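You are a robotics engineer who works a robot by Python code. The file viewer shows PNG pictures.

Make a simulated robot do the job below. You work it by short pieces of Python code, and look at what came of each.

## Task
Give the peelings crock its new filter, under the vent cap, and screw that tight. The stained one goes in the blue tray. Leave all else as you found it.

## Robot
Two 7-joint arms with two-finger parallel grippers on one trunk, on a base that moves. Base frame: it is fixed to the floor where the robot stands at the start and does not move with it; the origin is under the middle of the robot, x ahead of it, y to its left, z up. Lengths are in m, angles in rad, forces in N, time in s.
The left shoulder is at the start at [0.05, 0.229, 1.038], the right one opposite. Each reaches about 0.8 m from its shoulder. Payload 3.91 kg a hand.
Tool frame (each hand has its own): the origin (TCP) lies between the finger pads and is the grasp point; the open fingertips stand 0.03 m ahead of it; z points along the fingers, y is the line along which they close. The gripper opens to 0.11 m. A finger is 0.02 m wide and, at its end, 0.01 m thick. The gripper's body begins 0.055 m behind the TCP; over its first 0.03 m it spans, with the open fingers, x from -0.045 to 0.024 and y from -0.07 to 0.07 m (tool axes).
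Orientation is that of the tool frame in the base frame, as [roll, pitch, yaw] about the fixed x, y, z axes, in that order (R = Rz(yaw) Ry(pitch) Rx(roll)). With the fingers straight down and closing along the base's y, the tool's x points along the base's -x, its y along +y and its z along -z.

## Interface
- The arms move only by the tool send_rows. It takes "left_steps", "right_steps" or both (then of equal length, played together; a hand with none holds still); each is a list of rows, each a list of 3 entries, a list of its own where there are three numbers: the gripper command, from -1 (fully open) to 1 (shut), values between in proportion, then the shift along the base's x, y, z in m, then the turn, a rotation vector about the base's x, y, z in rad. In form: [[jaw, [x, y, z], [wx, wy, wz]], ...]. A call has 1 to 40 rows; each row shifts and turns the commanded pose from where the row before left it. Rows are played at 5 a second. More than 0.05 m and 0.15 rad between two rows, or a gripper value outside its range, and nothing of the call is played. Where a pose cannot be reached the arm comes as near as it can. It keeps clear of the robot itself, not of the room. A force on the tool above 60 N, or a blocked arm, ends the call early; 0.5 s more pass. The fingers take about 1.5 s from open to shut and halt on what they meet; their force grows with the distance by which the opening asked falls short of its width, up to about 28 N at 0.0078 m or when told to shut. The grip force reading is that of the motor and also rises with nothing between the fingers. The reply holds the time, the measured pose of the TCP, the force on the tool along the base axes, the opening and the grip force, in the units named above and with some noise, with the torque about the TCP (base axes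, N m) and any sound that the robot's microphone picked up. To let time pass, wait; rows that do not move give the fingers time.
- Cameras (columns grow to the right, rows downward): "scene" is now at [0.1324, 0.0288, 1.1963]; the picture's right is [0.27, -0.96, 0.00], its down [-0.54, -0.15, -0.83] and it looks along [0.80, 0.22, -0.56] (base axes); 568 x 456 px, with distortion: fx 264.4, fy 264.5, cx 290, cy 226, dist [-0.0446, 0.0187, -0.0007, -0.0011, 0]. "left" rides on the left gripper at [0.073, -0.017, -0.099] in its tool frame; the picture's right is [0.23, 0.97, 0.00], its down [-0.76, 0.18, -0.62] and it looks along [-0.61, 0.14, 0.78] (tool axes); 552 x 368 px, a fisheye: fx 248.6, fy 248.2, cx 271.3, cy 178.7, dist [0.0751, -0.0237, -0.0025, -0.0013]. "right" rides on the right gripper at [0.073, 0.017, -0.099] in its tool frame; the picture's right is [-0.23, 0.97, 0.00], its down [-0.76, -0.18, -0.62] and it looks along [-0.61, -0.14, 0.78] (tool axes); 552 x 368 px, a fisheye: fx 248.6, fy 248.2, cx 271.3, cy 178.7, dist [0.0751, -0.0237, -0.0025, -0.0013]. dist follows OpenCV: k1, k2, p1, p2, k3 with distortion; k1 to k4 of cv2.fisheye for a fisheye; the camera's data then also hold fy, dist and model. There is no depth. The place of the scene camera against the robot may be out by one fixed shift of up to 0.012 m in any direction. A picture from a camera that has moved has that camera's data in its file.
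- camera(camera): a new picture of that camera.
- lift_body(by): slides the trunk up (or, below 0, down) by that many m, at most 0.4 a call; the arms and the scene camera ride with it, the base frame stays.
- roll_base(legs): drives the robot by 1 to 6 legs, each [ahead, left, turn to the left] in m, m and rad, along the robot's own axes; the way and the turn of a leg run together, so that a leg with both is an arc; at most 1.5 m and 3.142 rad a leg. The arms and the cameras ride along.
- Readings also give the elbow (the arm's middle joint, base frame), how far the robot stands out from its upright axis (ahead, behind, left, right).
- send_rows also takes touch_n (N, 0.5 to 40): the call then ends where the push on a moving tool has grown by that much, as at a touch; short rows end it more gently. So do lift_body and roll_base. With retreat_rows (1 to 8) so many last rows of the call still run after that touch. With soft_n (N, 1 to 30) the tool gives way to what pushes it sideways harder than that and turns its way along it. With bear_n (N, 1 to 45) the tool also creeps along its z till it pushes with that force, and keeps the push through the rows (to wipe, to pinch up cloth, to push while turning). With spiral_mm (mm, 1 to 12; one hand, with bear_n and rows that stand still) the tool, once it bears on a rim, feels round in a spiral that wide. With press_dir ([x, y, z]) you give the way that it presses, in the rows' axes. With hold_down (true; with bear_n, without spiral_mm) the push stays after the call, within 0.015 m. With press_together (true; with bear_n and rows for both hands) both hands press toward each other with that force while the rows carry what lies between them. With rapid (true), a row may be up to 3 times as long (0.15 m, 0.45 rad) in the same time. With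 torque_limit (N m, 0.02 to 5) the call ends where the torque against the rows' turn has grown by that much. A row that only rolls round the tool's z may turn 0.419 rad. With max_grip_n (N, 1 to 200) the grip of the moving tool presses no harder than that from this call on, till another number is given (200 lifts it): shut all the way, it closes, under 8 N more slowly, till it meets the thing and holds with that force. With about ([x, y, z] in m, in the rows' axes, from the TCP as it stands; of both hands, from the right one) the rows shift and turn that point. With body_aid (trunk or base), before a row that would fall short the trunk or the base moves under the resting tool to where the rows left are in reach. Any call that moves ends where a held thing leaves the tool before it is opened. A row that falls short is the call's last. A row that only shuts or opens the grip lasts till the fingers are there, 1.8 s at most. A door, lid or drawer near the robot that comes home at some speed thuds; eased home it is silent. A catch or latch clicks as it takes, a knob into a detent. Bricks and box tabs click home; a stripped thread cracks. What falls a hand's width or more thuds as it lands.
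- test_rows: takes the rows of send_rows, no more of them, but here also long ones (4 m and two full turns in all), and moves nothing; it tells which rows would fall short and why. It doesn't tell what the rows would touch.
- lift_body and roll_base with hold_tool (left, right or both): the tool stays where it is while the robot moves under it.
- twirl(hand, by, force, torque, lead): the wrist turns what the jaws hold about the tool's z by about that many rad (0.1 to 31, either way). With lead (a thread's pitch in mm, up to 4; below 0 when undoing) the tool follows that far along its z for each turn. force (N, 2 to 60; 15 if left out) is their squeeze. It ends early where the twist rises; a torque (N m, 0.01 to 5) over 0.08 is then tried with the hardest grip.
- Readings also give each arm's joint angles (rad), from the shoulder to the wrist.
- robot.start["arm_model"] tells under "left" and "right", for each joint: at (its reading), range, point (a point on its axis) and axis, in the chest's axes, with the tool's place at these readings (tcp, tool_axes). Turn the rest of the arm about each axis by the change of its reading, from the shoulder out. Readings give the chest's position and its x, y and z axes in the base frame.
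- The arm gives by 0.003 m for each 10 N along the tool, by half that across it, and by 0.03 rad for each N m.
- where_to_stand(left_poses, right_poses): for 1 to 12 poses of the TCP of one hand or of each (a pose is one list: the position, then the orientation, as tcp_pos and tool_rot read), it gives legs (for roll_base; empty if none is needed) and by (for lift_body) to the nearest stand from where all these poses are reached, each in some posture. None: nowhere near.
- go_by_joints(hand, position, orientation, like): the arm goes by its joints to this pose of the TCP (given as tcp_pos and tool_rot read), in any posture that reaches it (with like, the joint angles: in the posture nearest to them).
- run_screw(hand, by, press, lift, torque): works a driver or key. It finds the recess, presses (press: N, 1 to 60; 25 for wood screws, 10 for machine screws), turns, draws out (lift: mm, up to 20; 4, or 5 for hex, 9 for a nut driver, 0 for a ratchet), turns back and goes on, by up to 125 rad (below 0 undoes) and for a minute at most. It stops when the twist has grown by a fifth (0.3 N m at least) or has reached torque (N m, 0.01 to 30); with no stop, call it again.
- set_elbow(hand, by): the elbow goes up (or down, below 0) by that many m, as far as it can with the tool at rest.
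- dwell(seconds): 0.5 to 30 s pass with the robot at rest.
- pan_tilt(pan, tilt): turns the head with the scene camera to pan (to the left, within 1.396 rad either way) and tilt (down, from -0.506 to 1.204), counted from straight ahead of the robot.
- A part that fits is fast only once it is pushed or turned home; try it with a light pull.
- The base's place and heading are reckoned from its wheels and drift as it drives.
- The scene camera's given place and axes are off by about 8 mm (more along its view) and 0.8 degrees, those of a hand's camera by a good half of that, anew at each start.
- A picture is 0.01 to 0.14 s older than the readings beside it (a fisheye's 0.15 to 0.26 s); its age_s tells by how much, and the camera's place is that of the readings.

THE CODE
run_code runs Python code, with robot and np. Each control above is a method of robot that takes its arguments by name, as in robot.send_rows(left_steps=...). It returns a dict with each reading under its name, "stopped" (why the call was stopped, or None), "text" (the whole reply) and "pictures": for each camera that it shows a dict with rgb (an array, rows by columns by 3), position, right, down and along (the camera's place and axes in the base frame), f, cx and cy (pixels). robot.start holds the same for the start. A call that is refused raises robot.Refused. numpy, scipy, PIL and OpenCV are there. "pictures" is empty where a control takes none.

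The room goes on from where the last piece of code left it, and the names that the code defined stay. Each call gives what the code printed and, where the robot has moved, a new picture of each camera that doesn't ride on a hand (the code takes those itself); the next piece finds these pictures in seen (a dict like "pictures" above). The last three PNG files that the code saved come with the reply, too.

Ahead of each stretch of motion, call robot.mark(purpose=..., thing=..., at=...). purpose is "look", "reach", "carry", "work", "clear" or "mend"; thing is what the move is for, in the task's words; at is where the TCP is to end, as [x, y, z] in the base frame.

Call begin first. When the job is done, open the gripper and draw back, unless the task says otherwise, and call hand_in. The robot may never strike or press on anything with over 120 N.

Request:
begin()

```text
The code runs in /workdir/runs/start0.
t: 0.0
left_tcp_pos: [0.3757, 0.347, 1.1543]
left_tool_rot: [3.141, 0.001, 3.141]
left_force: [-0.3, 0.3, 0.1]
left_ft_torque: [0.02, 0.0, -0.01]
left_gripper_width: 0.1102
left_grasp_force: 0.1
left_joint angles: [-0.176, 2.34, 0.581, 1.553, 2.351, -1.827, 0.393]
left_elbow: [0.1041, 0.4459, 1.257]
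right_tcp_pos: [0.3509, -0.0257, 1.2481]
right_tool_rot: [3.142, 0.001, -3.141]
right_force: [0.8, -0.4, 0.1]
right_ft_torque: [0.01, 0.02, 0.03]
right_gripper_width: 0.11
right_grasp_force: 0.0
right_joint angles: [2.566, 0.152, -1.695, 1.105, -0.661, 2.011, -2.039]
right_elbow: [0.2208, -0.2557, 1.2958]
trunk travel left (down, up): [-0.258, 0.245]
robot x, y, heading: [0.0019, 0.0007, -0.001]
stands out: [0.421, 0.295, 0.517, 0.323]
chest position: [-0.001, -0.0005, 1.0385]
chest axes: [[1.0, 0.0, 0.0], [0.0, 1.0, 0.0], [0.0, 0.0, 1.0]]
head pan, tilt: [0.272, 0.599]
at 0 s; pictures: scene
```

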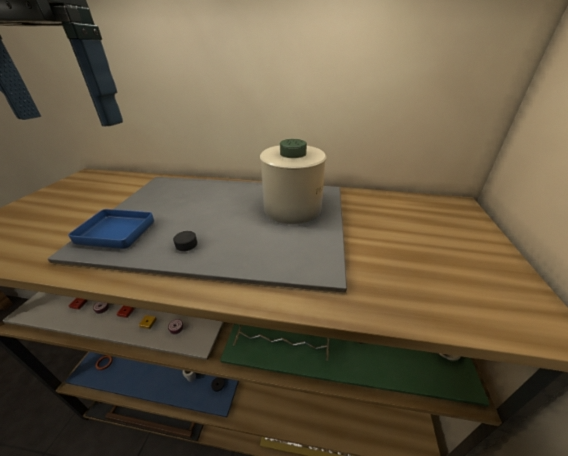

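```python
from PIL import Image
import cv2
print(robot.start.keys())
for k,v in robot.start.items():
    if k not in('pictures','text'): print(k,v)
P={}
for c in ['scene','left','right']:
    r=robot.camera(camera=c)
    p=r['pictures'][c]; P[c]=p
    print(c,{k:v for k,v in p.items() if k!='rgb'})
    Image.fromarray(p['rgb']).resize((p['rgb'].shape[1]*2,p['rgb'].shape[0]*2),Image.LANCZOS).save(c+'.png')
```

```text
dict_keys(['stopped', 'text', 't', 'left_tcp_pos', 'left_tool_rot', 'left_force', 'left_ft_torque', 'left_gripper_width', 'left_grasp_force', 'left_joint angles', 'left_elbow', 'right_tcp_pos', 'right_tool_rot', 'right_force', 'right_ft_torque', 'right_gripper_width', 'right_grasp_force', 'right_joint angles', 'right_elbow', 'trunk travel left (down, up)', 'robot x, y, heading', 'stands out', 'chest position', 'chest axes', 'head pan, tilt', 'pictures', 'arm_model'])
stopped None
t 0.0
left_tcp_pos [0.3757, 0.347, 1.1543]
left_tool_rot [3.141, 0.001, 3.141]
left_force [-0.3, 0.3, 0.1]
left_ft_torque [0.02, 0.0, -0.01]
left_gripper_width 0.1102
left_grasp_force 0.1
left_joint angles [-0.176, 2.34, 0.581, 1.553, 2.351, -1.827, 0.393]
left_elbow [0.1041, 0.4459, 1.257]
right_tcp_pos [0.3509, -0.0257, 1.2481]
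right_tool_rot [3.142, 0.001, -3.141]
right_force [0.8, -0.4, 0.1]
right_ft_torque [0.01, 0.02, 0.03]
right_gripper_width 0.11
right_grasp_force 0.0
right_joint angles [2.566, 0.152, -1.695, 1.105, -0.661, 2.011, -2.039]
right_elbow [0.2208, -0.2557, 1.2958]
trunk travel left (down, up) [-0.258, 0.245]
robot x, y, heading [0.0019, 0.0007, -0.001]
stands out [0.421, 0.295, 0.517, 0.323]
chest position [-0.001, -0.0005, 1.0385]
chest axes [[1.0, 0.0, 0.0], [0.0, 1.0, 0.0], [0.0, 0.0, 1.0]]
head pan, tilt [0.272, 0.599]
arm_model {'left': {'at': [-0.17575, 2.33961, 0.58137, 1.55404, 2.35096, -1.82736, 0.39287], 'range': [[-1.15192, 2.96706], [-0.40143, 2.56563], [-2.56563, 2.56563], [0.03491, 2.51327], [-2.86234, 2.86234], [-2.00713, 2.00713], [-3.00197, 3.00197]], 'point': [[0.05, 0.1646, 0.0], [0.05, 0.229, 0.0], [0.0613, 0.2958, 0.0637], [0.1055, 0.4442, 0.2171], [0.1935, 0.4232, 0.2551], [0.3758, 0.3477, 0.3069], [0.3758, 0.3477, 0.2519]], 'axis': [[0.0, -1.0, 0.0], [0.9846, 0.0, -0.1748], [-0.1216, -0.7187, -0.6846], [0.4357, 0.5811, -0.6874], [-0.8938, 0.3697, -0.254], [-0.3822, -0.9241, -0.0001], [-0.0003, 0.0, 1.0]], 'slides': [False, False, False, False, False, False, False], 'tcp': [0.3758, 0.3478, 0.1169], 'tool_axes': [[-1.0, -0.0006, -0.0003], [-0.0006, 1.0, 0.0], [0.0003, 0.0, -1.0]]}, 'right': {'at': [2.56494, 0.15272, -1.69524, 1.1041, -0.66218, 2.00992, -2.03942], 'range': [[-1.15192, 2.96706], [-0.40143, 2.56563], [-2.56563, 2.56563], [0.03491, 2.51327], [-2.86234, 2.86234], [-2.00713, 2.00713], [-3.00197, 3.00197]], 'point': [[0.05, -0.1646, 0.0], [0.05, -0.229, 0.0], [0.1001, -0.2431, 0.0771], [0.2208, -0.2565, 0.258], [0.268, -0.1906, 0.3131], [0.3514, -0.0258, 0.3999], [0.3514, -0.0258, 0.3449]], 'axis': [[0.0, -1.0, 0.0], [0.8383, 0.0, -0.5453], [0.5389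, -0.1521, 0.8285], [-0.8215, 0.1227, 0.5569], [0.4089, 0.8074, 0.4253], [-0.8922, 0.4516, 0.0005], [-0.0004, 0.0004, -1.0]], 'slides': [False, False, False, False, False, False, False], 'tcp': [0.3513, -0.0258, 0.2099], 'tool_axes': [[-1.0, 0.0, 0.0004], [0.0, 1.0, 0.0004], [-0.0004, 0.0004, -1.0]]}}
scene {'position': array([0.1324, 0.0288, 1.1963]), 'right': array([ 0.2692, -0.9631,  0.    ]), 'down': array([-0.5428, -0.1517, -0.8261]), 'along': array([ 0.7956,  0.2224, -0.5636]), 'f': 264.4, 'cx': 290.0, 'cy': 226.0, 'fy': 264.5, 'dist': array([-0.0446,  0.0187, -0.0007, -0.0011,  0.    ]), 'model': 'radial', 'age_s': 0.118}
left {'position': array([0.3034, 0.3299, 1.2548]), 'right': array([-2.280e-01,  9.736e-01, -4.000e-04]), 'down': array([0.7616, 0.1786, 0.6228]), 'along': array([ 0.6065,  0.1417, -0.7823]), 'f': 248.6, 'cx': 271.3, 'cy': 178.7, 'fy': 248.2, 'dist': array([ 0.0751, -0.0237, -0.0025, -0.0013]), 'model': 'fisheye', 'age_s': 0.197}
right {'position': array([ 0.2783, -0.0086,  1.3466]), 'right': array([0.2278, 0.9737, 0.0013]), 'down': array([ 0.7618, -0.1791,  0.6226]), 'along': array([ 0.6064, -0.1408, -0.7826]), 'f': 248.6, 'cx': 271.3, 'cy': 178.7, 'fy': 248.2, 'dist': array([ 0.0751, -0.0237, -0.0025, -0.0013]), 'model': 'fisheye', 'age_s': 0.214}
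at 0 s; pictures: scene.png, left.png, right.png
```

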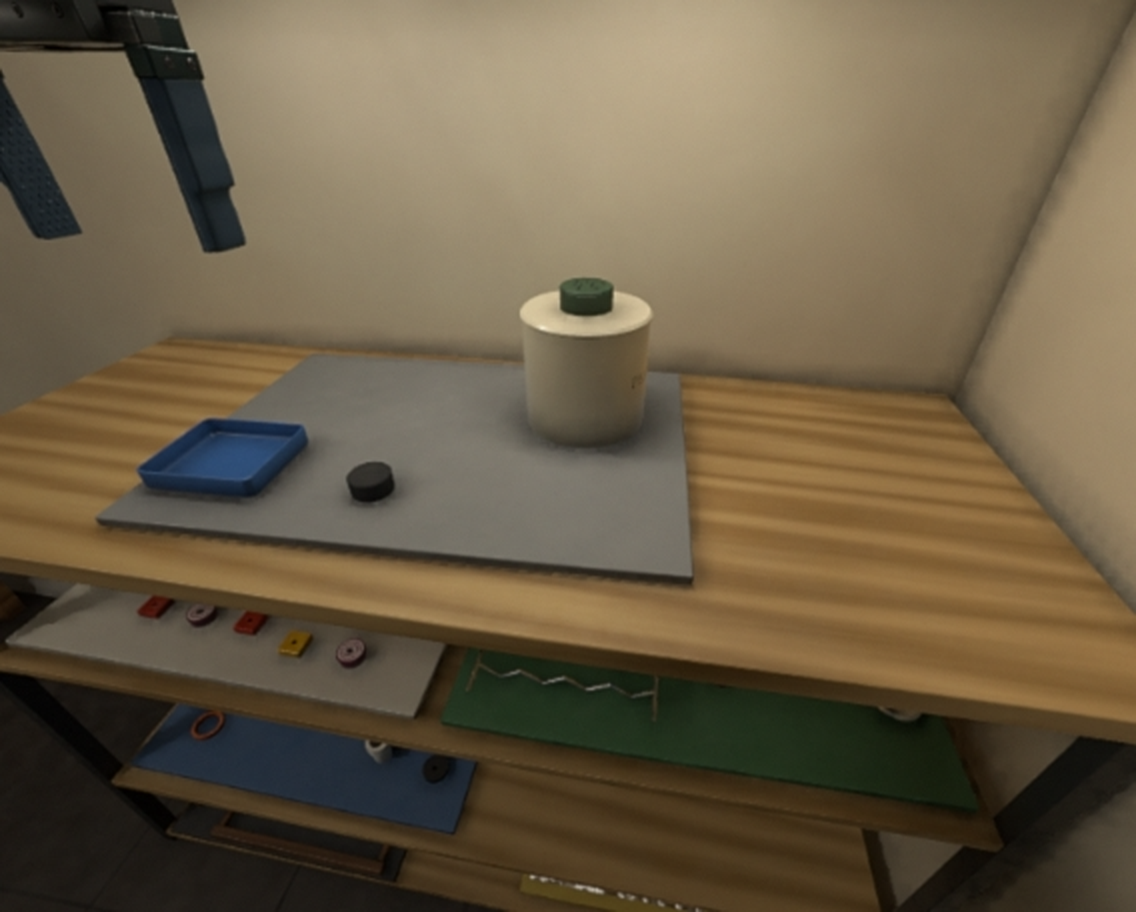

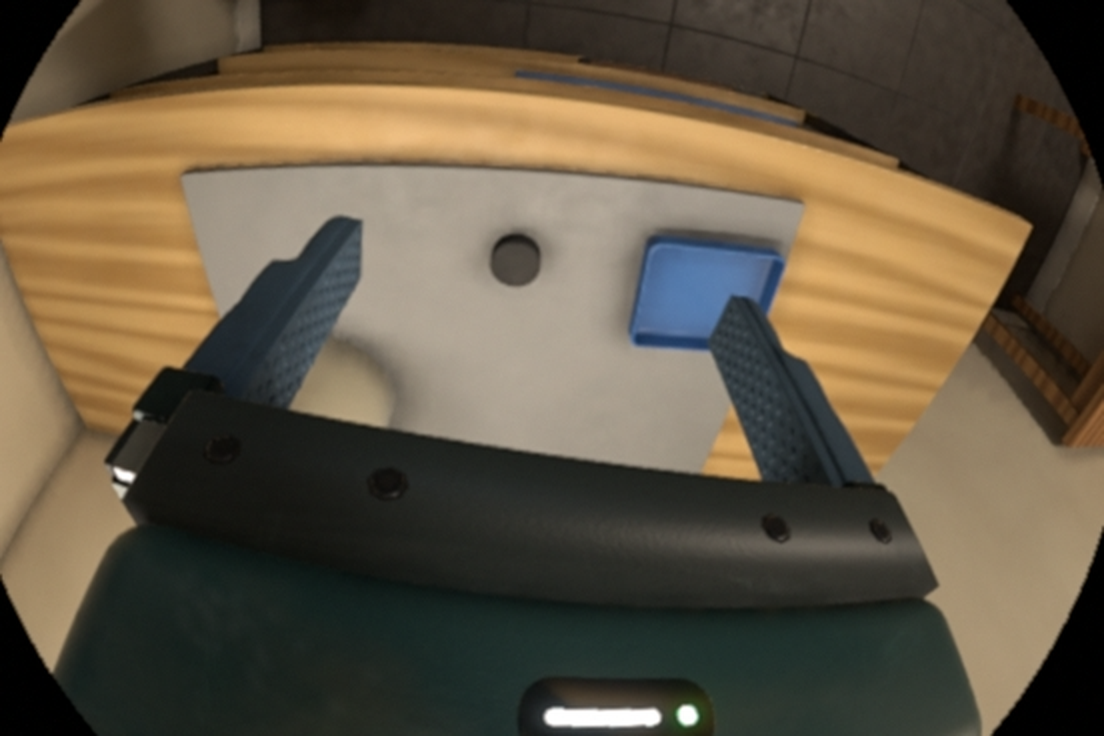

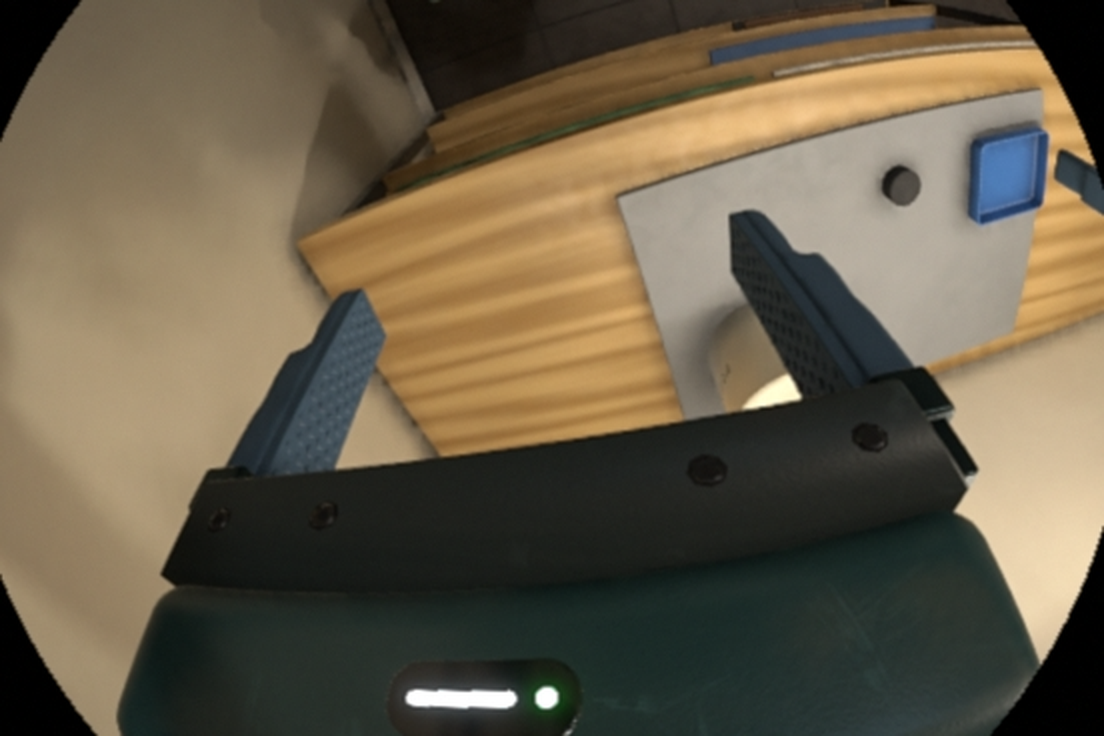

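```python
from scipy.spatial.transform import Rotation as Rot
def K(p): return np.array([[p['f'],0,p['cx']],[0,p['fy'],p['cy']],[0,0,1.]])
def Rc(p): return np.stack([p['right'],p['down'],p['along']],1)
def ray(p,u,v):
    pt=np.array([[[u,v]]],float)
    if p['model']=='fisheye': n=cv2.fisheye.undistortPoints(pt,K(p),np.array(p['dist'],float))[0,0]
    else: n=cv2.undistortPoints(pt,K(p),np.array(p['dist'],float))[0,0]
    d=Rc(p)@np.array([n[0],n[1],1]); return d/np.linalg.norm(d)
def proj(p,X):
    X=np.atleast_2d(np.array(X,float)); c=(X-p['position'])@Rc(p)
    if p['model']=='fisheye':
        r=np.hypot(c[:,0],c[:,1]); th=np.arctan2(r,c[:,2]); k=p['dist']
        td=th*(1+k[0]*th**2+k[1]*th**4+k[2]*th**6+k[3]*th**8)
        return np.stack([p['f']*td*c[:,0]/r+p['cx'],p['fy']*td*c[:,1]/r+p['cy']],1)
    return cv2.projectPoints(c,np.zeros(3),np.zeros(3),K(p),np.array(p['dist'],float))[0][:,0]
def onz(p,u,v,z):
    d=ray(p,u,v); return p['position']+d*(z-p['position'][2])/d[2]
def tri(obs):
    A=np.zeros((3,3));b=np.zeros(3)
    for p,u,v in obs:
        d=ray(p,u,v);M=np.eye(3)-np.outer(d,d);A+=M;b+=M@p['position']
    X=np.linalg.solve(A,b)
    return X,[np.round(proj(p,X)[0]-[u,v],1) for p,u,v in obs]
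def shot(c,n=4):
    ims=[];
    for i in range(n):
        p=robot.camera(camera=c)['pictures'][c]; ims.append(p['rgb'].astype(float))
    p=dict(p); p['rgb']=np.clip(np.mean(ims,0),0,255).astype(np.uint8); return p
def crop(p,x0,y0,x1,y1,s,name,gamma=1.0,pts=None,grid=10):
    im=p['rgb'][y0:y1,x0:x1].astype(float)/255
    im=(im**gamma*255).astype(np.uint8)
    im=cv2.resize(im,None,fx=s,fy=s,interpolation=cv2.INTER_CUBIC)
    im=np.ascontiguousarray(im)
    if grid:
        for x in range((x0//grid+1)*grid,x1,grid):
            X=int((x-x0+.5)*s); cv2.line(im,(X,0),(X,8),(255,255,0),1); cv2.putText(im,str(x),(X-12,20),0,.35,(255,255,0),1)
        for y in range((y0//grid+1)*grid,y1,grid):
            Y=int((y-y0+.5)*s); cv2.line(im,(0,Y),(8,Y),(255,255,0),1); cv2.putText(im,str(y),(10,Y+4),0,.35,(255,255,0),1)
    if pts is not None:
        for q in pts:
            cv2.circle(im,(int((q[0]-x0+.5)*s),int((q[1]-y0+.5)*s)),1,(255,0,0),-1)
    Image.fromarray(im).save(name)
S0=shot('scene',6);L0=shot('left',6);R0=shot('right',6)
h=lambda a:(a[0]/2-.25,a[1]/2-.25)
print('mat near right',tri([(S0,*h((692,577))),(L0,*h((182,175))),(R0,*h((617,197)))]))
print('mat near left',tri([(S0,*h((97,519))),(L0,*h((804,203))),(R0,*h((1041,89)))]))
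print('filter top',tri([(S0,*h((370,474))),(L0,*h((515,261))),(R0,*h((904,187)))]))
crop(S0,245,125,345,235,9,'a.png',.8)
crop(S0,60,195,220,265,7,'b.png',.7)
crop(L0,230,100,400,190,7,'c.png',.8)
```

```text
mat near right (array([0.47612973, 0.02246443, 0.84342565]), [array([-0.7, -3.1]), array([ 1.7, -3.3]), array([-1.7,  1.1])])
mat near left (array([0.38538317, 0.59853913, 0.84840713]), [array([ 4.5, -2. ]), array([ 2.9, -0.7]), array([-0.6, -1.6])])
filter top (array([0.49857629, 0.35367689, 0.87253236]), [array([ 2. , -1.4]), array([ 1.7, -1.2]), array([ 0.1, -0.7])])
at 0 s; pictures: a.png, b.png, c.png
```

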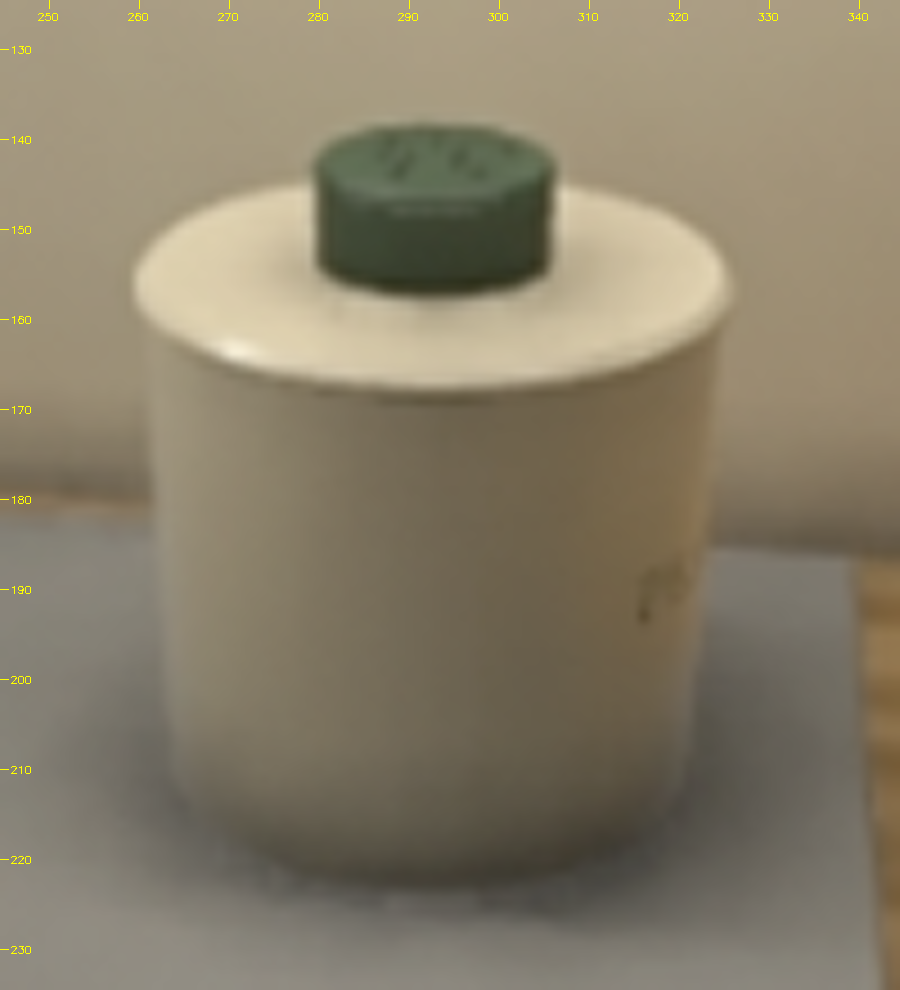

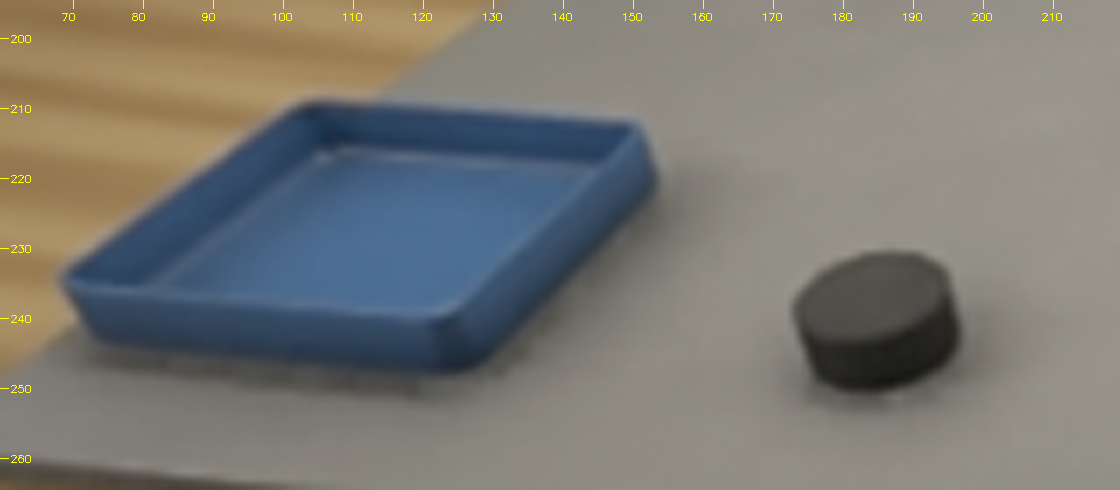

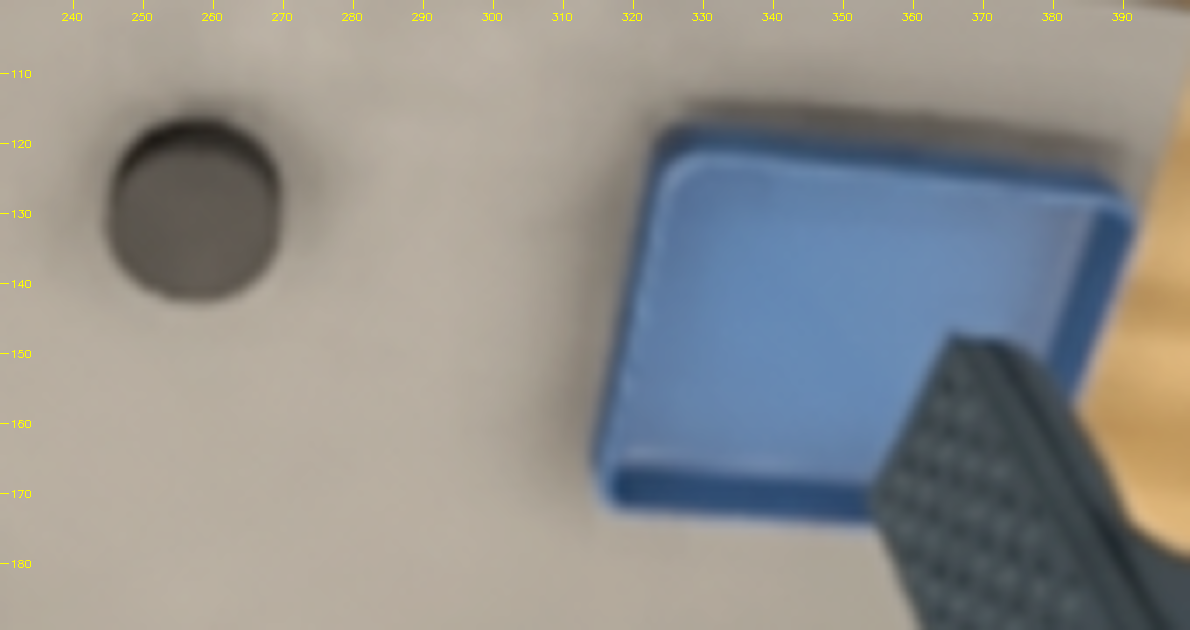

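```python
for z in (0.845,0.855):
    print('z',z)
    f=onz(S0,292.5,222.7,z); print('front bottom',f)
    for nm,uv in dict(nr=(345.7,288.2),nl=(48.2,259.2),fr=(339.5,186.5),fl=(156,177)).items(): print(nm,onz(S0,*uv,z))
    print('tray',[onz(S0,*uv,z+.02).round(3) for uv in [(68,234),(123,240),(151,212),(104,209)]])
    print('table',[onz(S0,*h(uv),z-.004).round(3) for uv in [(172,337),(950,393),(0,557),(1130,712)]])
from scipy.optimize import least_squares
def circ(c,r,z,n=180):
    t=np.linspace(0,2*np.pi,n,endpoint=False); return np.stack([c[0]+r*np.cos(t),c[1]+r*np.sin(t),np.full(n,z)],1)
def bbox(p,c,r,z):
    q=proj(p,circ(c,r,z)); return np.array([q[:,0].min(),q[:,0].max(),q[:,1].min(),q[:,1].max()])
for z0 in (0.845,0.855):
    def res(x):
        c=x[:2];R,zt,rc,zc0,zc1,Rb=x[2:]
        a=bbox(S0,c,R,zt);b=bbox(S0,c,rc,zc1);d=bbox(S0,c,rc,zc0);e=bbox(S0,c,Rb,z0+.003)
        return [a[0]-259.3,a[1]-326,a[3]-168.5,b[0]-279.3,b[1]-306.6,b[2]-138.3,d[3]-157.3,e[3]-222.7,e[0]-263.5,e[1]-321]
    s=least_squares(res,[.7,.18,.07,1,.03,1,1.03,.07]);print(s.x.round(4),np.round(s.fun,1))
crop(R0,335,135,425,215,10,'a.png',.8)
crop(L0,130,150,220,225,10,'b.png',.8)
```

```text
z 0.845
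front bottom [0.64346275 0.16542696 0.845     ]
nr [0.46767119 0.02069588 0.845     ]
nl [0.38072775 0.6071044  0.845     ]
fr [0.87297344 0.08010617 0.845     ]
fl [0.78435629 0.66723532 0.845     ]
tray [array([0.44 , 0.615, 0.865]), array([0.456, 0.481, 0.865]), array([0.567, 0.502, 0.865]), array([0.547, 0.627, 0.865])]
table [array([0.791, 0.977, 0.841]), array([ 0.927, -0.31 ,  0.841]), array([0.318, 0.647, 0.841]), array([ 0.425, -0.292,  0.841])]
z 0.855
front bottom [0.62891499 0.16153777 0.855     ]
nr [0.45812746 0.02092657 0.855     ]
nl [0.37365893 0.59064256 0.855     ]
fr [0.8518925 0.0786457 0.855    ]
fl [0.7657979  0.64906181 0.855     ]
tray [array([0.431, 0.597, 0.875]), array([0.446, 0.468, 0.875]), array([0.554, 0.487, 0.875]), array([0.535, 0.609, 0.875])]
table [array([0.772, 0.95 , 0.851]), array([ 0.905, -0.3  ,  0.851]), array([0.313, 0.63 , 0.851]), array([ 0.417, -0.283,  0.851])]
[0.7114 0.1841 0.0773 0.9852 0.0309 0.9926 1.0169 0.0749] [ 0.   0.   0.  -0.2 -0.2 -0.   0.   0.   0.2  0.2]
[0.6947 0.1796 0.0751 0.9912 0.03   0.9985 1.022  0.0728] [ 0.   0.   0.  -0.2 -0.2 -0.   0.   0.   0.2  0.2]
at 0 s; pictures: a.png, b.png
```

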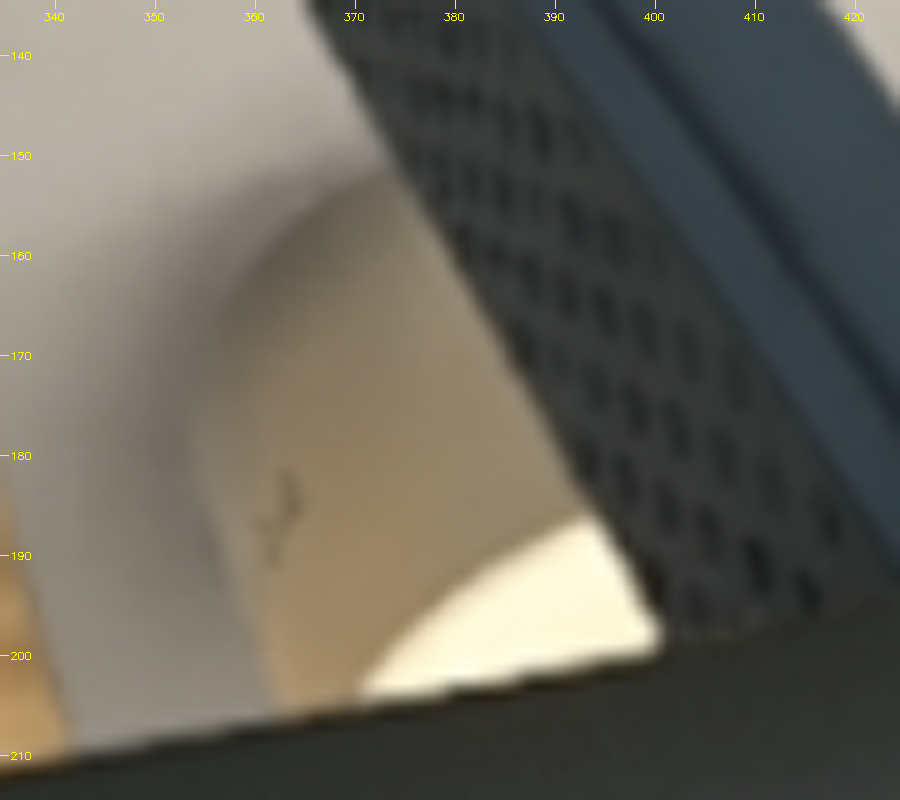

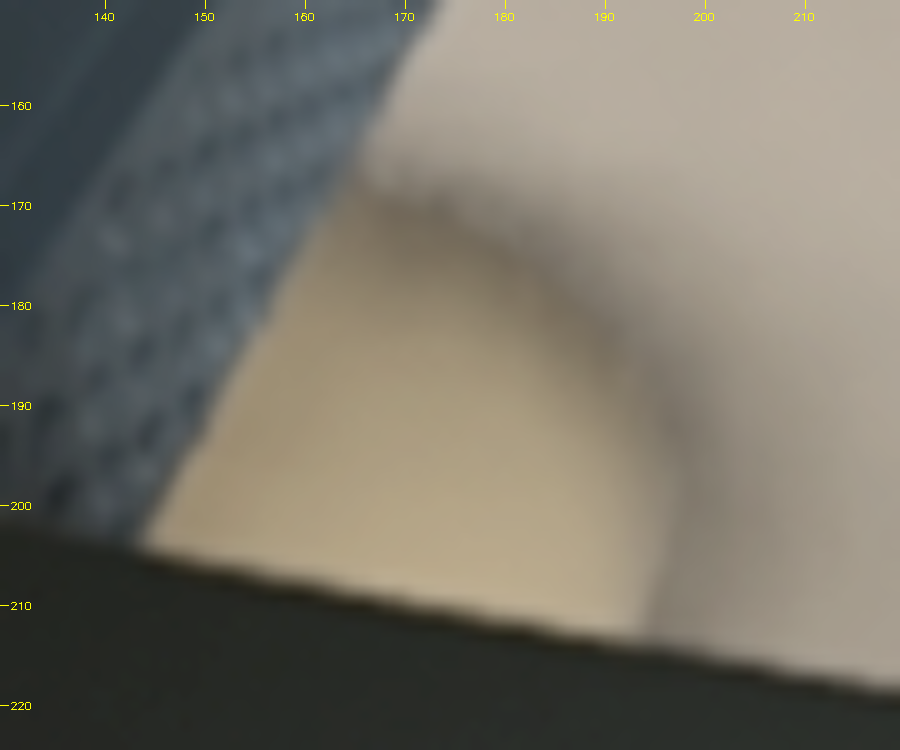

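```python
def rpy(R): return list(Rot.from_matrix(R).as_euler('xyz'))
def Rdown(yaw=0,tilt=0):
    # fingers down, closing along y turned by yaw; tilt leans the fingers forward (toward heading yaw)
    return Rot.from_euler('z',yaw).as_matrix()@Rot.from_euler('y',-tilt).as_matrix()@np.diag([-1.,1,-1])
def pose(p,R): return [float(a) for a in list(p)+rpy(R)]
cap=[0.70,0.18,1.03]
def w(**k):
    try: r=robot.where_to_stand(**k); print(r['text'])
    except Exception as e: print('ERR',e)
w(left_poses=[pose(cap,Rdown())])
w(right_poses=[pose(cap,Rdown())])
w(left_poses=[pose(cap,Rdown()),pose([.5,.35,.885],Rdown()),pose([.5,.55,.89],Rdown())],right_poses=[pose(cap,Rdown())])
w(left_poses=[pose(cap,Rdown()),pose([.5,.35,.885],Rdown()),pose([.5,.55,.89],Rdown())])
AM=robot.start['arm_model']
def fk(hand,q,full=False):
    m=AM[hand];R=np.eye(3);t=np.zeros(3);pts=[]
    for i in range(7):
        p=np.array(m['point'][i]);a=np.array(m['axis'][i]);a=a/np.linalg.norm(a)
        pts.append(R@p+t)
        Ri=Rot.from_rotvec(a*(q[i]-m['at'][i])).as_matrix()
        t=R@(p-Ri@p)+t;R=R@Ri
    P_=R@np.array(m['tcp'])+t; RR=R@np.array(m['tool_axes']).T
    return (P_,RR,np.array(pts)) if full else (P_,RR)
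for q4 in (0.035,0.2,0.3,0.5,0.7,1.0):
    q=list(AM['left']['at']);q[3]=q4;pts=fk('left',q,True)[2];print(q4,np.linalg.norm(pts[5]-pts[1]))
crop(S0,0,270,568,456,2,'a.png',.55,grid=20)
crop(L0,0,0,552,140,2,'b.png',.6,grid=20)
crop(R0,100,0,552,140,3,'c.png',.6,grid=20)
```

```text
legs: [[0.075, 0.0, 0.0], [0.0, 0.0, -0.524]]
by: 0.1
legs: [[0.075, 0.225, 0.0], [0.0, 0.0, 0.524]]
by: 0.1
legs: None
by: None
legs: [[0.075, 0.0, 0.0], [0.0, 0.0, -0.524]]
by: 0.1
0.035 0.6107122357645361
0.2 0.6110458470972309
0.3 0.609224598544899
0.5 0.6010234616583172
0.7 0.5868188061536143
1.0 0.554582058665906
at 0 s; pictures: scene, a.png, b.png, c.png
```

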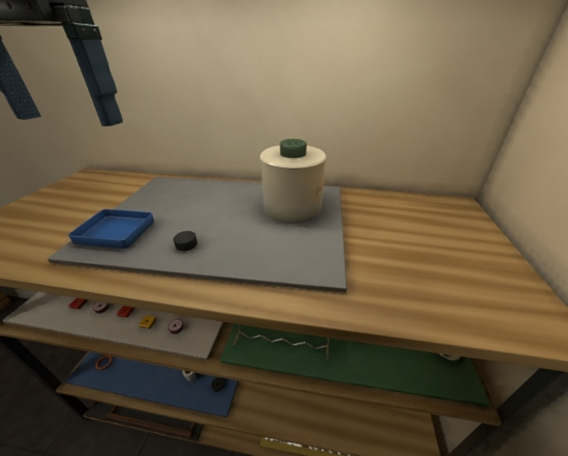

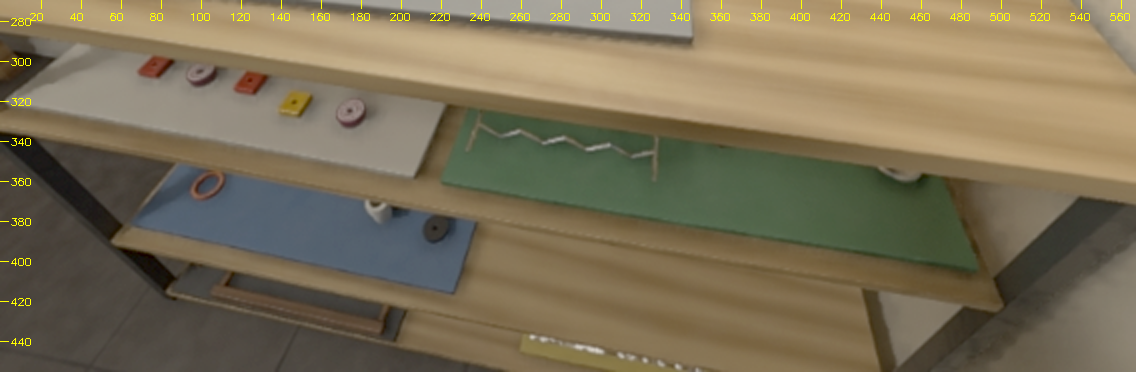

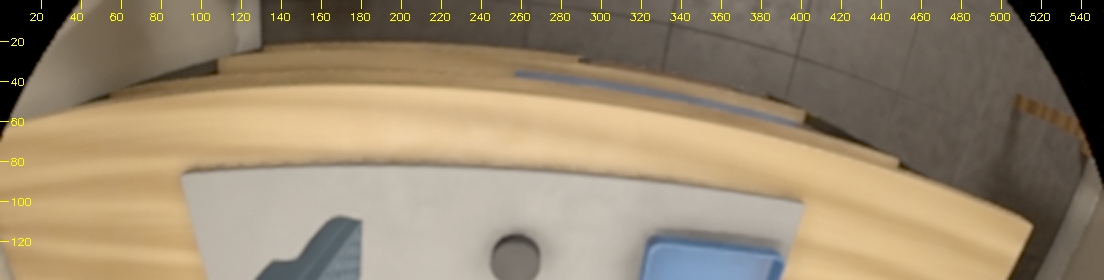

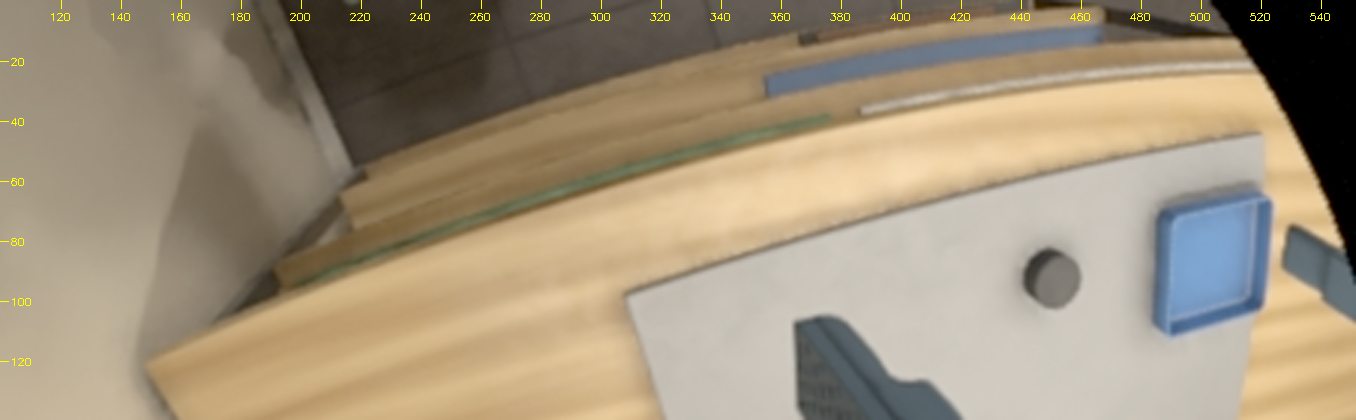

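```python
print('edge L',[onz(L0,*h(uv),.846).round(3) for uv in [(1031,227),(700,121),(350,84),(10,125)]])
print('edge R',[onz(R0,*h(uv),.846).round(3) for uv in [(298,244),(440,457)]])
print('shelf corner',tri([(S0,501,423),(R0,191.5,88.5)]), tri([(S0,226.5,415.5),(R0,354.5,24.5),(L0,257,36)]),tri([(S0,198,439),(R0,366,11)]))
def ik(hand,p,R,q0,base,lift,wq=0.02):
    Rb=Rot.from_euler('z',base[2]).as_matrix(); c=np.array([base[0],base[1],1.0385+lift])
    pl=Rb.T@(np.array(p)-c); Rl=Rb.T@R
    rg=np.array(AM[hand]['range']); q0=np.clip(np.array(q0,float),rg[:,0]+.021,rg[:,1]-.021)
    def res(q):
        P_,RR=fk(hand,q); return np.r_[(P_-pl)*10,Rot.from_matrix(RR@Rl.T).as_rotvec()*2,(q-q0)*wq]
    s=least_squares(res,q0,bounds=(rg[:,0]+.02,rg[:,1]-.02))
    pts=fk(hand,s.x,True)[2]
    return s.x,np.linalg.norm(s.fun[:6]),Rb@pts[3]+c
def Rside(az,pitch,camup=True):
    z=np.array([np.cos(az)*np.cos(pitch),np.sin(az)*np.cos(pitch),-np.sin(pitch)])
    y=np.array([-np.sin(az),np.cos(az),0.])*(-1 if camup else 1)
    return np.stack([np.cross(y,z),y,z],1)
np.set_printoptions(precision=4,suppress=True,linewidth=150)
for base,lift in [((.06,.05,-.40),.1),((.06,.05,-.40),.15)]:
    print(base,lift)
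    q=AM['left']['at']
    for p in ([.70,.18,1.10],[.70,.18,1.028],[.56,.26,.885],[.5,.35,.885],[.5,.55,.89]):
        q,e,el=ik('left',p,Rdown(-.4),q,base,lift);print('L',p,q.round(2),round(e,3),el.round(2))
    for cu in (True,False):
      for az in (0.6,0.9):
        R=Rside(az,.3,cu); tip=np.array([.70-.045*np.cos(az),.18-.045*np.sin(az),1.0]); p=tip-R[:,2]*.03
        for q0 in (AM['right']['at'],[2.2,.15,-1.7,1,-.6,.5,1]):
            q,e,el=ik('right',p,R,q0,base,lift);print('R',cu,az,q.round(2),round(e,3),el.round(2))
```

```text
edge L [array([0.302, 0.911, 0.846]), array([0.351, 0.472, 0.846]), array([0.383, 0.19 , 0.846]), array([ 0.433, -0.249,  0.846])]
edge R [array([ 0.435, -0.338,  0.846]), array([ 0.823, -0.301,  0.846])]
shelf corner (array([ 0.45164716, -0.32453063,  0.56644946]), [array([-5.1, -3.3]), array([-2.5, -0.5])]) (array([0.40917808, 0.3075165 , 0.26245033]), [array([ 1.2, -4. ]), array([-1.3,  0.6]), array([ 2. , -2.8])]) (array([ 0.37537073,  0.45863442, -0.0058024 ]), [array([-1.3, -0.6]), array([-1. ,  0.1])])
(0.06, 0.05, -0.4) 0.1
L [0.7, 0.18, 1.1] [-0.78  2.49  0.59  1.17  2.29 -1.47  0.18] 0.0 [0.44 0.33 1.31]
L [0.7, 0.18, 1.028] [-0.87  2.46  0.56  1.27  2.24 -1.31  0.22] 0.0 [0.45 0.34 1.28]
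L [0.56, 0.26, 0.885] [-0.66  2.07  0.18  1.97  1.78 -0.95  0.55] 0.001 [0.4  0.45 1.25]
L [0.5, 0.35, 0.885] [-0.17  2.18 -0.53  2.13  1.86 -0.69  0.31] 0.0 [0.34 0.46 1.3 ]
L [0.5, 0.55, 0.89] [ 0.24  2.11 -1.11  1.68  2.2  -0.81 -0.53] 0.001 [0.28 0.51 1.28]
R True 0.6 [ 1.68 -0.29 -1.96  1.21  0.21 -0.41 -1.39] 0.001 [ 0.33 -0.2   1.16]
R True 0.6 [ 1.86 -0.38 -2.2   1.21  0.01 -0.38 -0.85] 0.002 [ 0.32 -0.17  1.21]
R True 0.9 [ 1.61 -0.23 -1.91  1.01 -0.03  0.1  -1.34] 0.001 [ 0.33 -0.21  1.14]
R True 0.9 [ 1.46 -0.2  -1.67  1.01 -1.2   0.2  -0.44] 0.002 [ 0.32 -0.22  1.1 ]
R False 0.6 [ 1.4  -0.23 -1.62  1.21 -2.76  0.49 -2.02] 0.001 [ 0.32 -0.21  1.09]
R False 0.6 [ 1.58 -0.25 -1.84  1.21  0.29 -0.43  1.51] 0.0 [ 0.33 -0.21  1.14]
R False 0.9 [ 1.59 -0.21 -1.88  1.08 -1.57  0.03 -2.98] 0.103 [ 0.32 -0.22  1.14]
R False 0.9 [ 1.61 -0.23 -1.92  1.01  0.04  0.1   1.74] 0.0 [ 0.33 -0.21  1.14]
(0.06, 0.05, -0.4) 0.15
L [0.7, 0.18, 1.1] [-0.84  2.46  0.58  1.25  2.26 -1.36  0.21] 0.0 [0.45 0.34 1.34]
L [0.7, 0.18, 1.028] [-0.95  2.44  0.55  1.3   2.22 -1.2   0.24] 0.0 [0.46 0.34 1.32]
L [0.56, 0.26, 0.885] [-0.85  2.12  0.21  1.92  1.72 -0.8   0.59] 0.001 [0.42 0.43 1.28]
L [0.5, 0.35, 0.885] [-0.42  2.15 -0.44  2.08  1.74 -0.56  0.41] 0.0 [0.37 0.45 1.33]
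L [0.5, 0.55, 0.89] [ 0.08  2.02 -1.08  1.63  2.22 -0.68 -0.54] 0.001 [0.31 0.51 1.31]
R True 0.6 [ 1.48 -0.28 -1.9   1.15  0.08 -0.41 -1.47] 0.001 [ 0.33 -0.2   1.16]
R True 0.6 [ 1.7  -0.38 -2.19  1.15 -0.11 -0.41 -0.88] 0.002 [ 0.33 -0.17  1.21]
R True 0.9 [ 1.45 -0.24 -1.86  0.94 -0.11  0.11 -1.43] 0.001 [ 0.32 -0.21  1.15]
R True 0.9 [ 1.3  -0.22 -1.6   0.94 -1.19  0.21 -0.64] 0.002 [ 0.32 -0.21  1.11]
R False 0.6 [ 1.12 -0.25 -1.42  1.15 -2.84  0.49 -2.34] 0.004 [ 0.3  -0.2   1.06]
R False 0.6 [ 1.41 -0.26 -1.81  1.15  0.14 -0.42  1.49] 0.0 [ 0.32 -0.2   1.14]
R False 0.9 [ 1.65 -0.34 -2.25  0.94 -1.78 -0.26 -2.47] 0.001 [ 0.33 -0.18  1.2 ]
R False 0.9 [ 1.46 -0.24 -1.88  0.94 -0.04  0.11  1.65] 0.0 [ 0.32 -0.21  1.15]
at 0 s; pictures: none, as the robot has not moved
```

```python
def show(r,keys=('t','stopped','left_tcp_pos','left_tool_rot','left_force','left_ft_torque','left_gripper_width','left_grasp_force','left_joint angles','right_tcp_pos','right_tool_rot','right_force','right_ft_torque','right_gripper_width','right_joint angles')):
    print(r['text'])
robot.mark(purpose='reach',thing='vent cap of the peelings crock',at=[0.54,0.22,1.254])
r=robot.roll_base(legs=[[0.048,0.061,-0.40]]);show(r)
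if not r['stopped']:
    r=robot.lift_body(by=0.10)
    r=robot.pan_tilt(pan=0.75,tilt=0.62);show(r)
last=r
```

```text
t: 1.9
left_tcp_pos: [0.5423, 0.2163, 1.1543]
left_tool_rot: [3.141, 0.001, 2.729]
left_force: [0.0, 0.7, 0.9]
left_ft_torque: [-0.02, -0.01, 0.01]
left_gripper_width: 0.1102
left_grasp_force: 0.0
left_joint angles: [-0.176, 2.34, 0.581, 1.553, 2.351, -1.827, 0.393]
left_elbow: [0.3299, 0.4129, 1.2565]
right_tcp_pos: [0.3683, -0.1151, 1.2469]
right_tool_rot: [3.14, 0.0, 2.728]
right_force: [-0.9, 0.2, 1.2]
right_ft_torque: [0.03, -0.02, -0.02]
right_gripper_width: 0.11
right_grasp_force: 0.0
right_joint angles: [2.566, 0.154, -1.695, 1.105, -0.661, 2.011, -2.039]
right_elbow: [0.1568, -0.2743, 1.297]
trunk travel left (down, up): [-0.258, 0.245]
robot x, y, heading: [0.0541, 0.0495, -0.413]
stands out: [0.421, 0.295, 0.516, 0.323]
chest position: [0.0574, 0.049, 1.0388]
chest axes: [[0.9164, -0.4004, -0.0002], [0.4004, 0.9164, 0.0], [0.0002, -0.0001, 1.0]]
head pan, tilt: [0.272, 0.599]
t: 4.9
left_tcp_pos: [0.5416, 0.2167, 1.2556]
left_tool_rot: [3.141, 0.001, 2.729]
left_force: [-0.6, -0.5, 0.0]
left_ft_torque: [-0.02, -0.03, -0.01]
left_gripper_width: 0.1102
left_grasp_force: 0.0
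left_joint angles: [-0.175, 2.339, 0.579, 1.557, 2.351, -1.824, 0.393]
left_elbow: [0.3311, 0.414, 1.3566]
right_tcp_pos: [0.3694, -0.1157, 1.3469]
right_tool_rot: [3.14, 0.0, 2.728]
right_force: [0.8, -0.4, -0.6]
right_ft_torque: [-0.01, -0.01, -0.01]
right_gripper_width: 0.11
right_grasp_force: 0.1
right_joint angles: [2.566, 0.154, -1.696, 1.107, -0.661, 2.007, -2.039]
right_elbow: [0.1605, -0.2737, 1.3944]
trunk travel left (down, up): [-0.358, 0.145]
robot x, y, heading: [0.0543, 0.0496, -0.413]
stands out: [0.421, 0.295, 0.517, 0.323]
chest position: [0.0591, 0.0487, 1.1386]
chest axes: [[0.9162, -0.4008, 0.0], [0.4008, 0.9162, 0.0], [0.0, 0.0, 1.0]]
head pan, tilt: [0.75, 0.618]
at 5 s; pictures: scene
```

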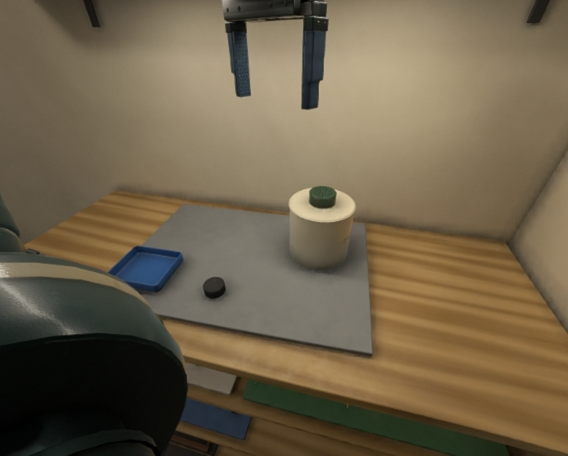

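```python
S1=shot('scene',6);L1=shot('left',6);R1=shot('right',6)
print({k:v for k,v in S1.items() if k!='rgb'})
a=onz(S1,116,190,.846);b=onz(S1,508,242,.846);print(a,b)
n=np.cross(a-b,[0,0,1]);n/=np.linalg.norm(n);print(n)
for uv in [(534,22),(97,26),(541,0),(88,0)]:
    d=ray(S1,*uv);print(S1['position']+d*((a-S1['position'])@n)/(d@n))
crop(S1,0,0,568,456,2,'a.png',.7,grid=20)
crop(L1,0,0,552,368,2,'b.png',.8,grid=20)
crop(R1,0,0,552,368,2,'c.png',.8,grid=20)
```

```text
{'position': array([0.1846, 0.0721, 1.2945]), 'right': array([ 0.3318, -0.9434,  0.    ]), 'down': array([-0.5471, -0.1924, -0.8147]), 'along': array([ 0.7685,  0.2703, -0.5799]), 'f': 264.4, 'cx': 290.0, 'cy': 226.0, 'fy': 264.5, 'dist': array([-0.0446,  0.0187, -0.0007, -0.0011,  0.    ]), 'model': 'radial', 'age_s': 0.108}
[0.7816 0.9609 0.846 ] [ 0.9062 -0.3116  0.846 ]
[ 0.9952  0.0975 -0.    ]
[ 0.8902 -0.1479  1.3243]
[0.7972 0.8011 1.3273]
[ 0.8897 -0.1435  1.3535]
[0.7973 0.8009 1.3763]
at 5 s; pictures: a.png, b.png, c.png
```

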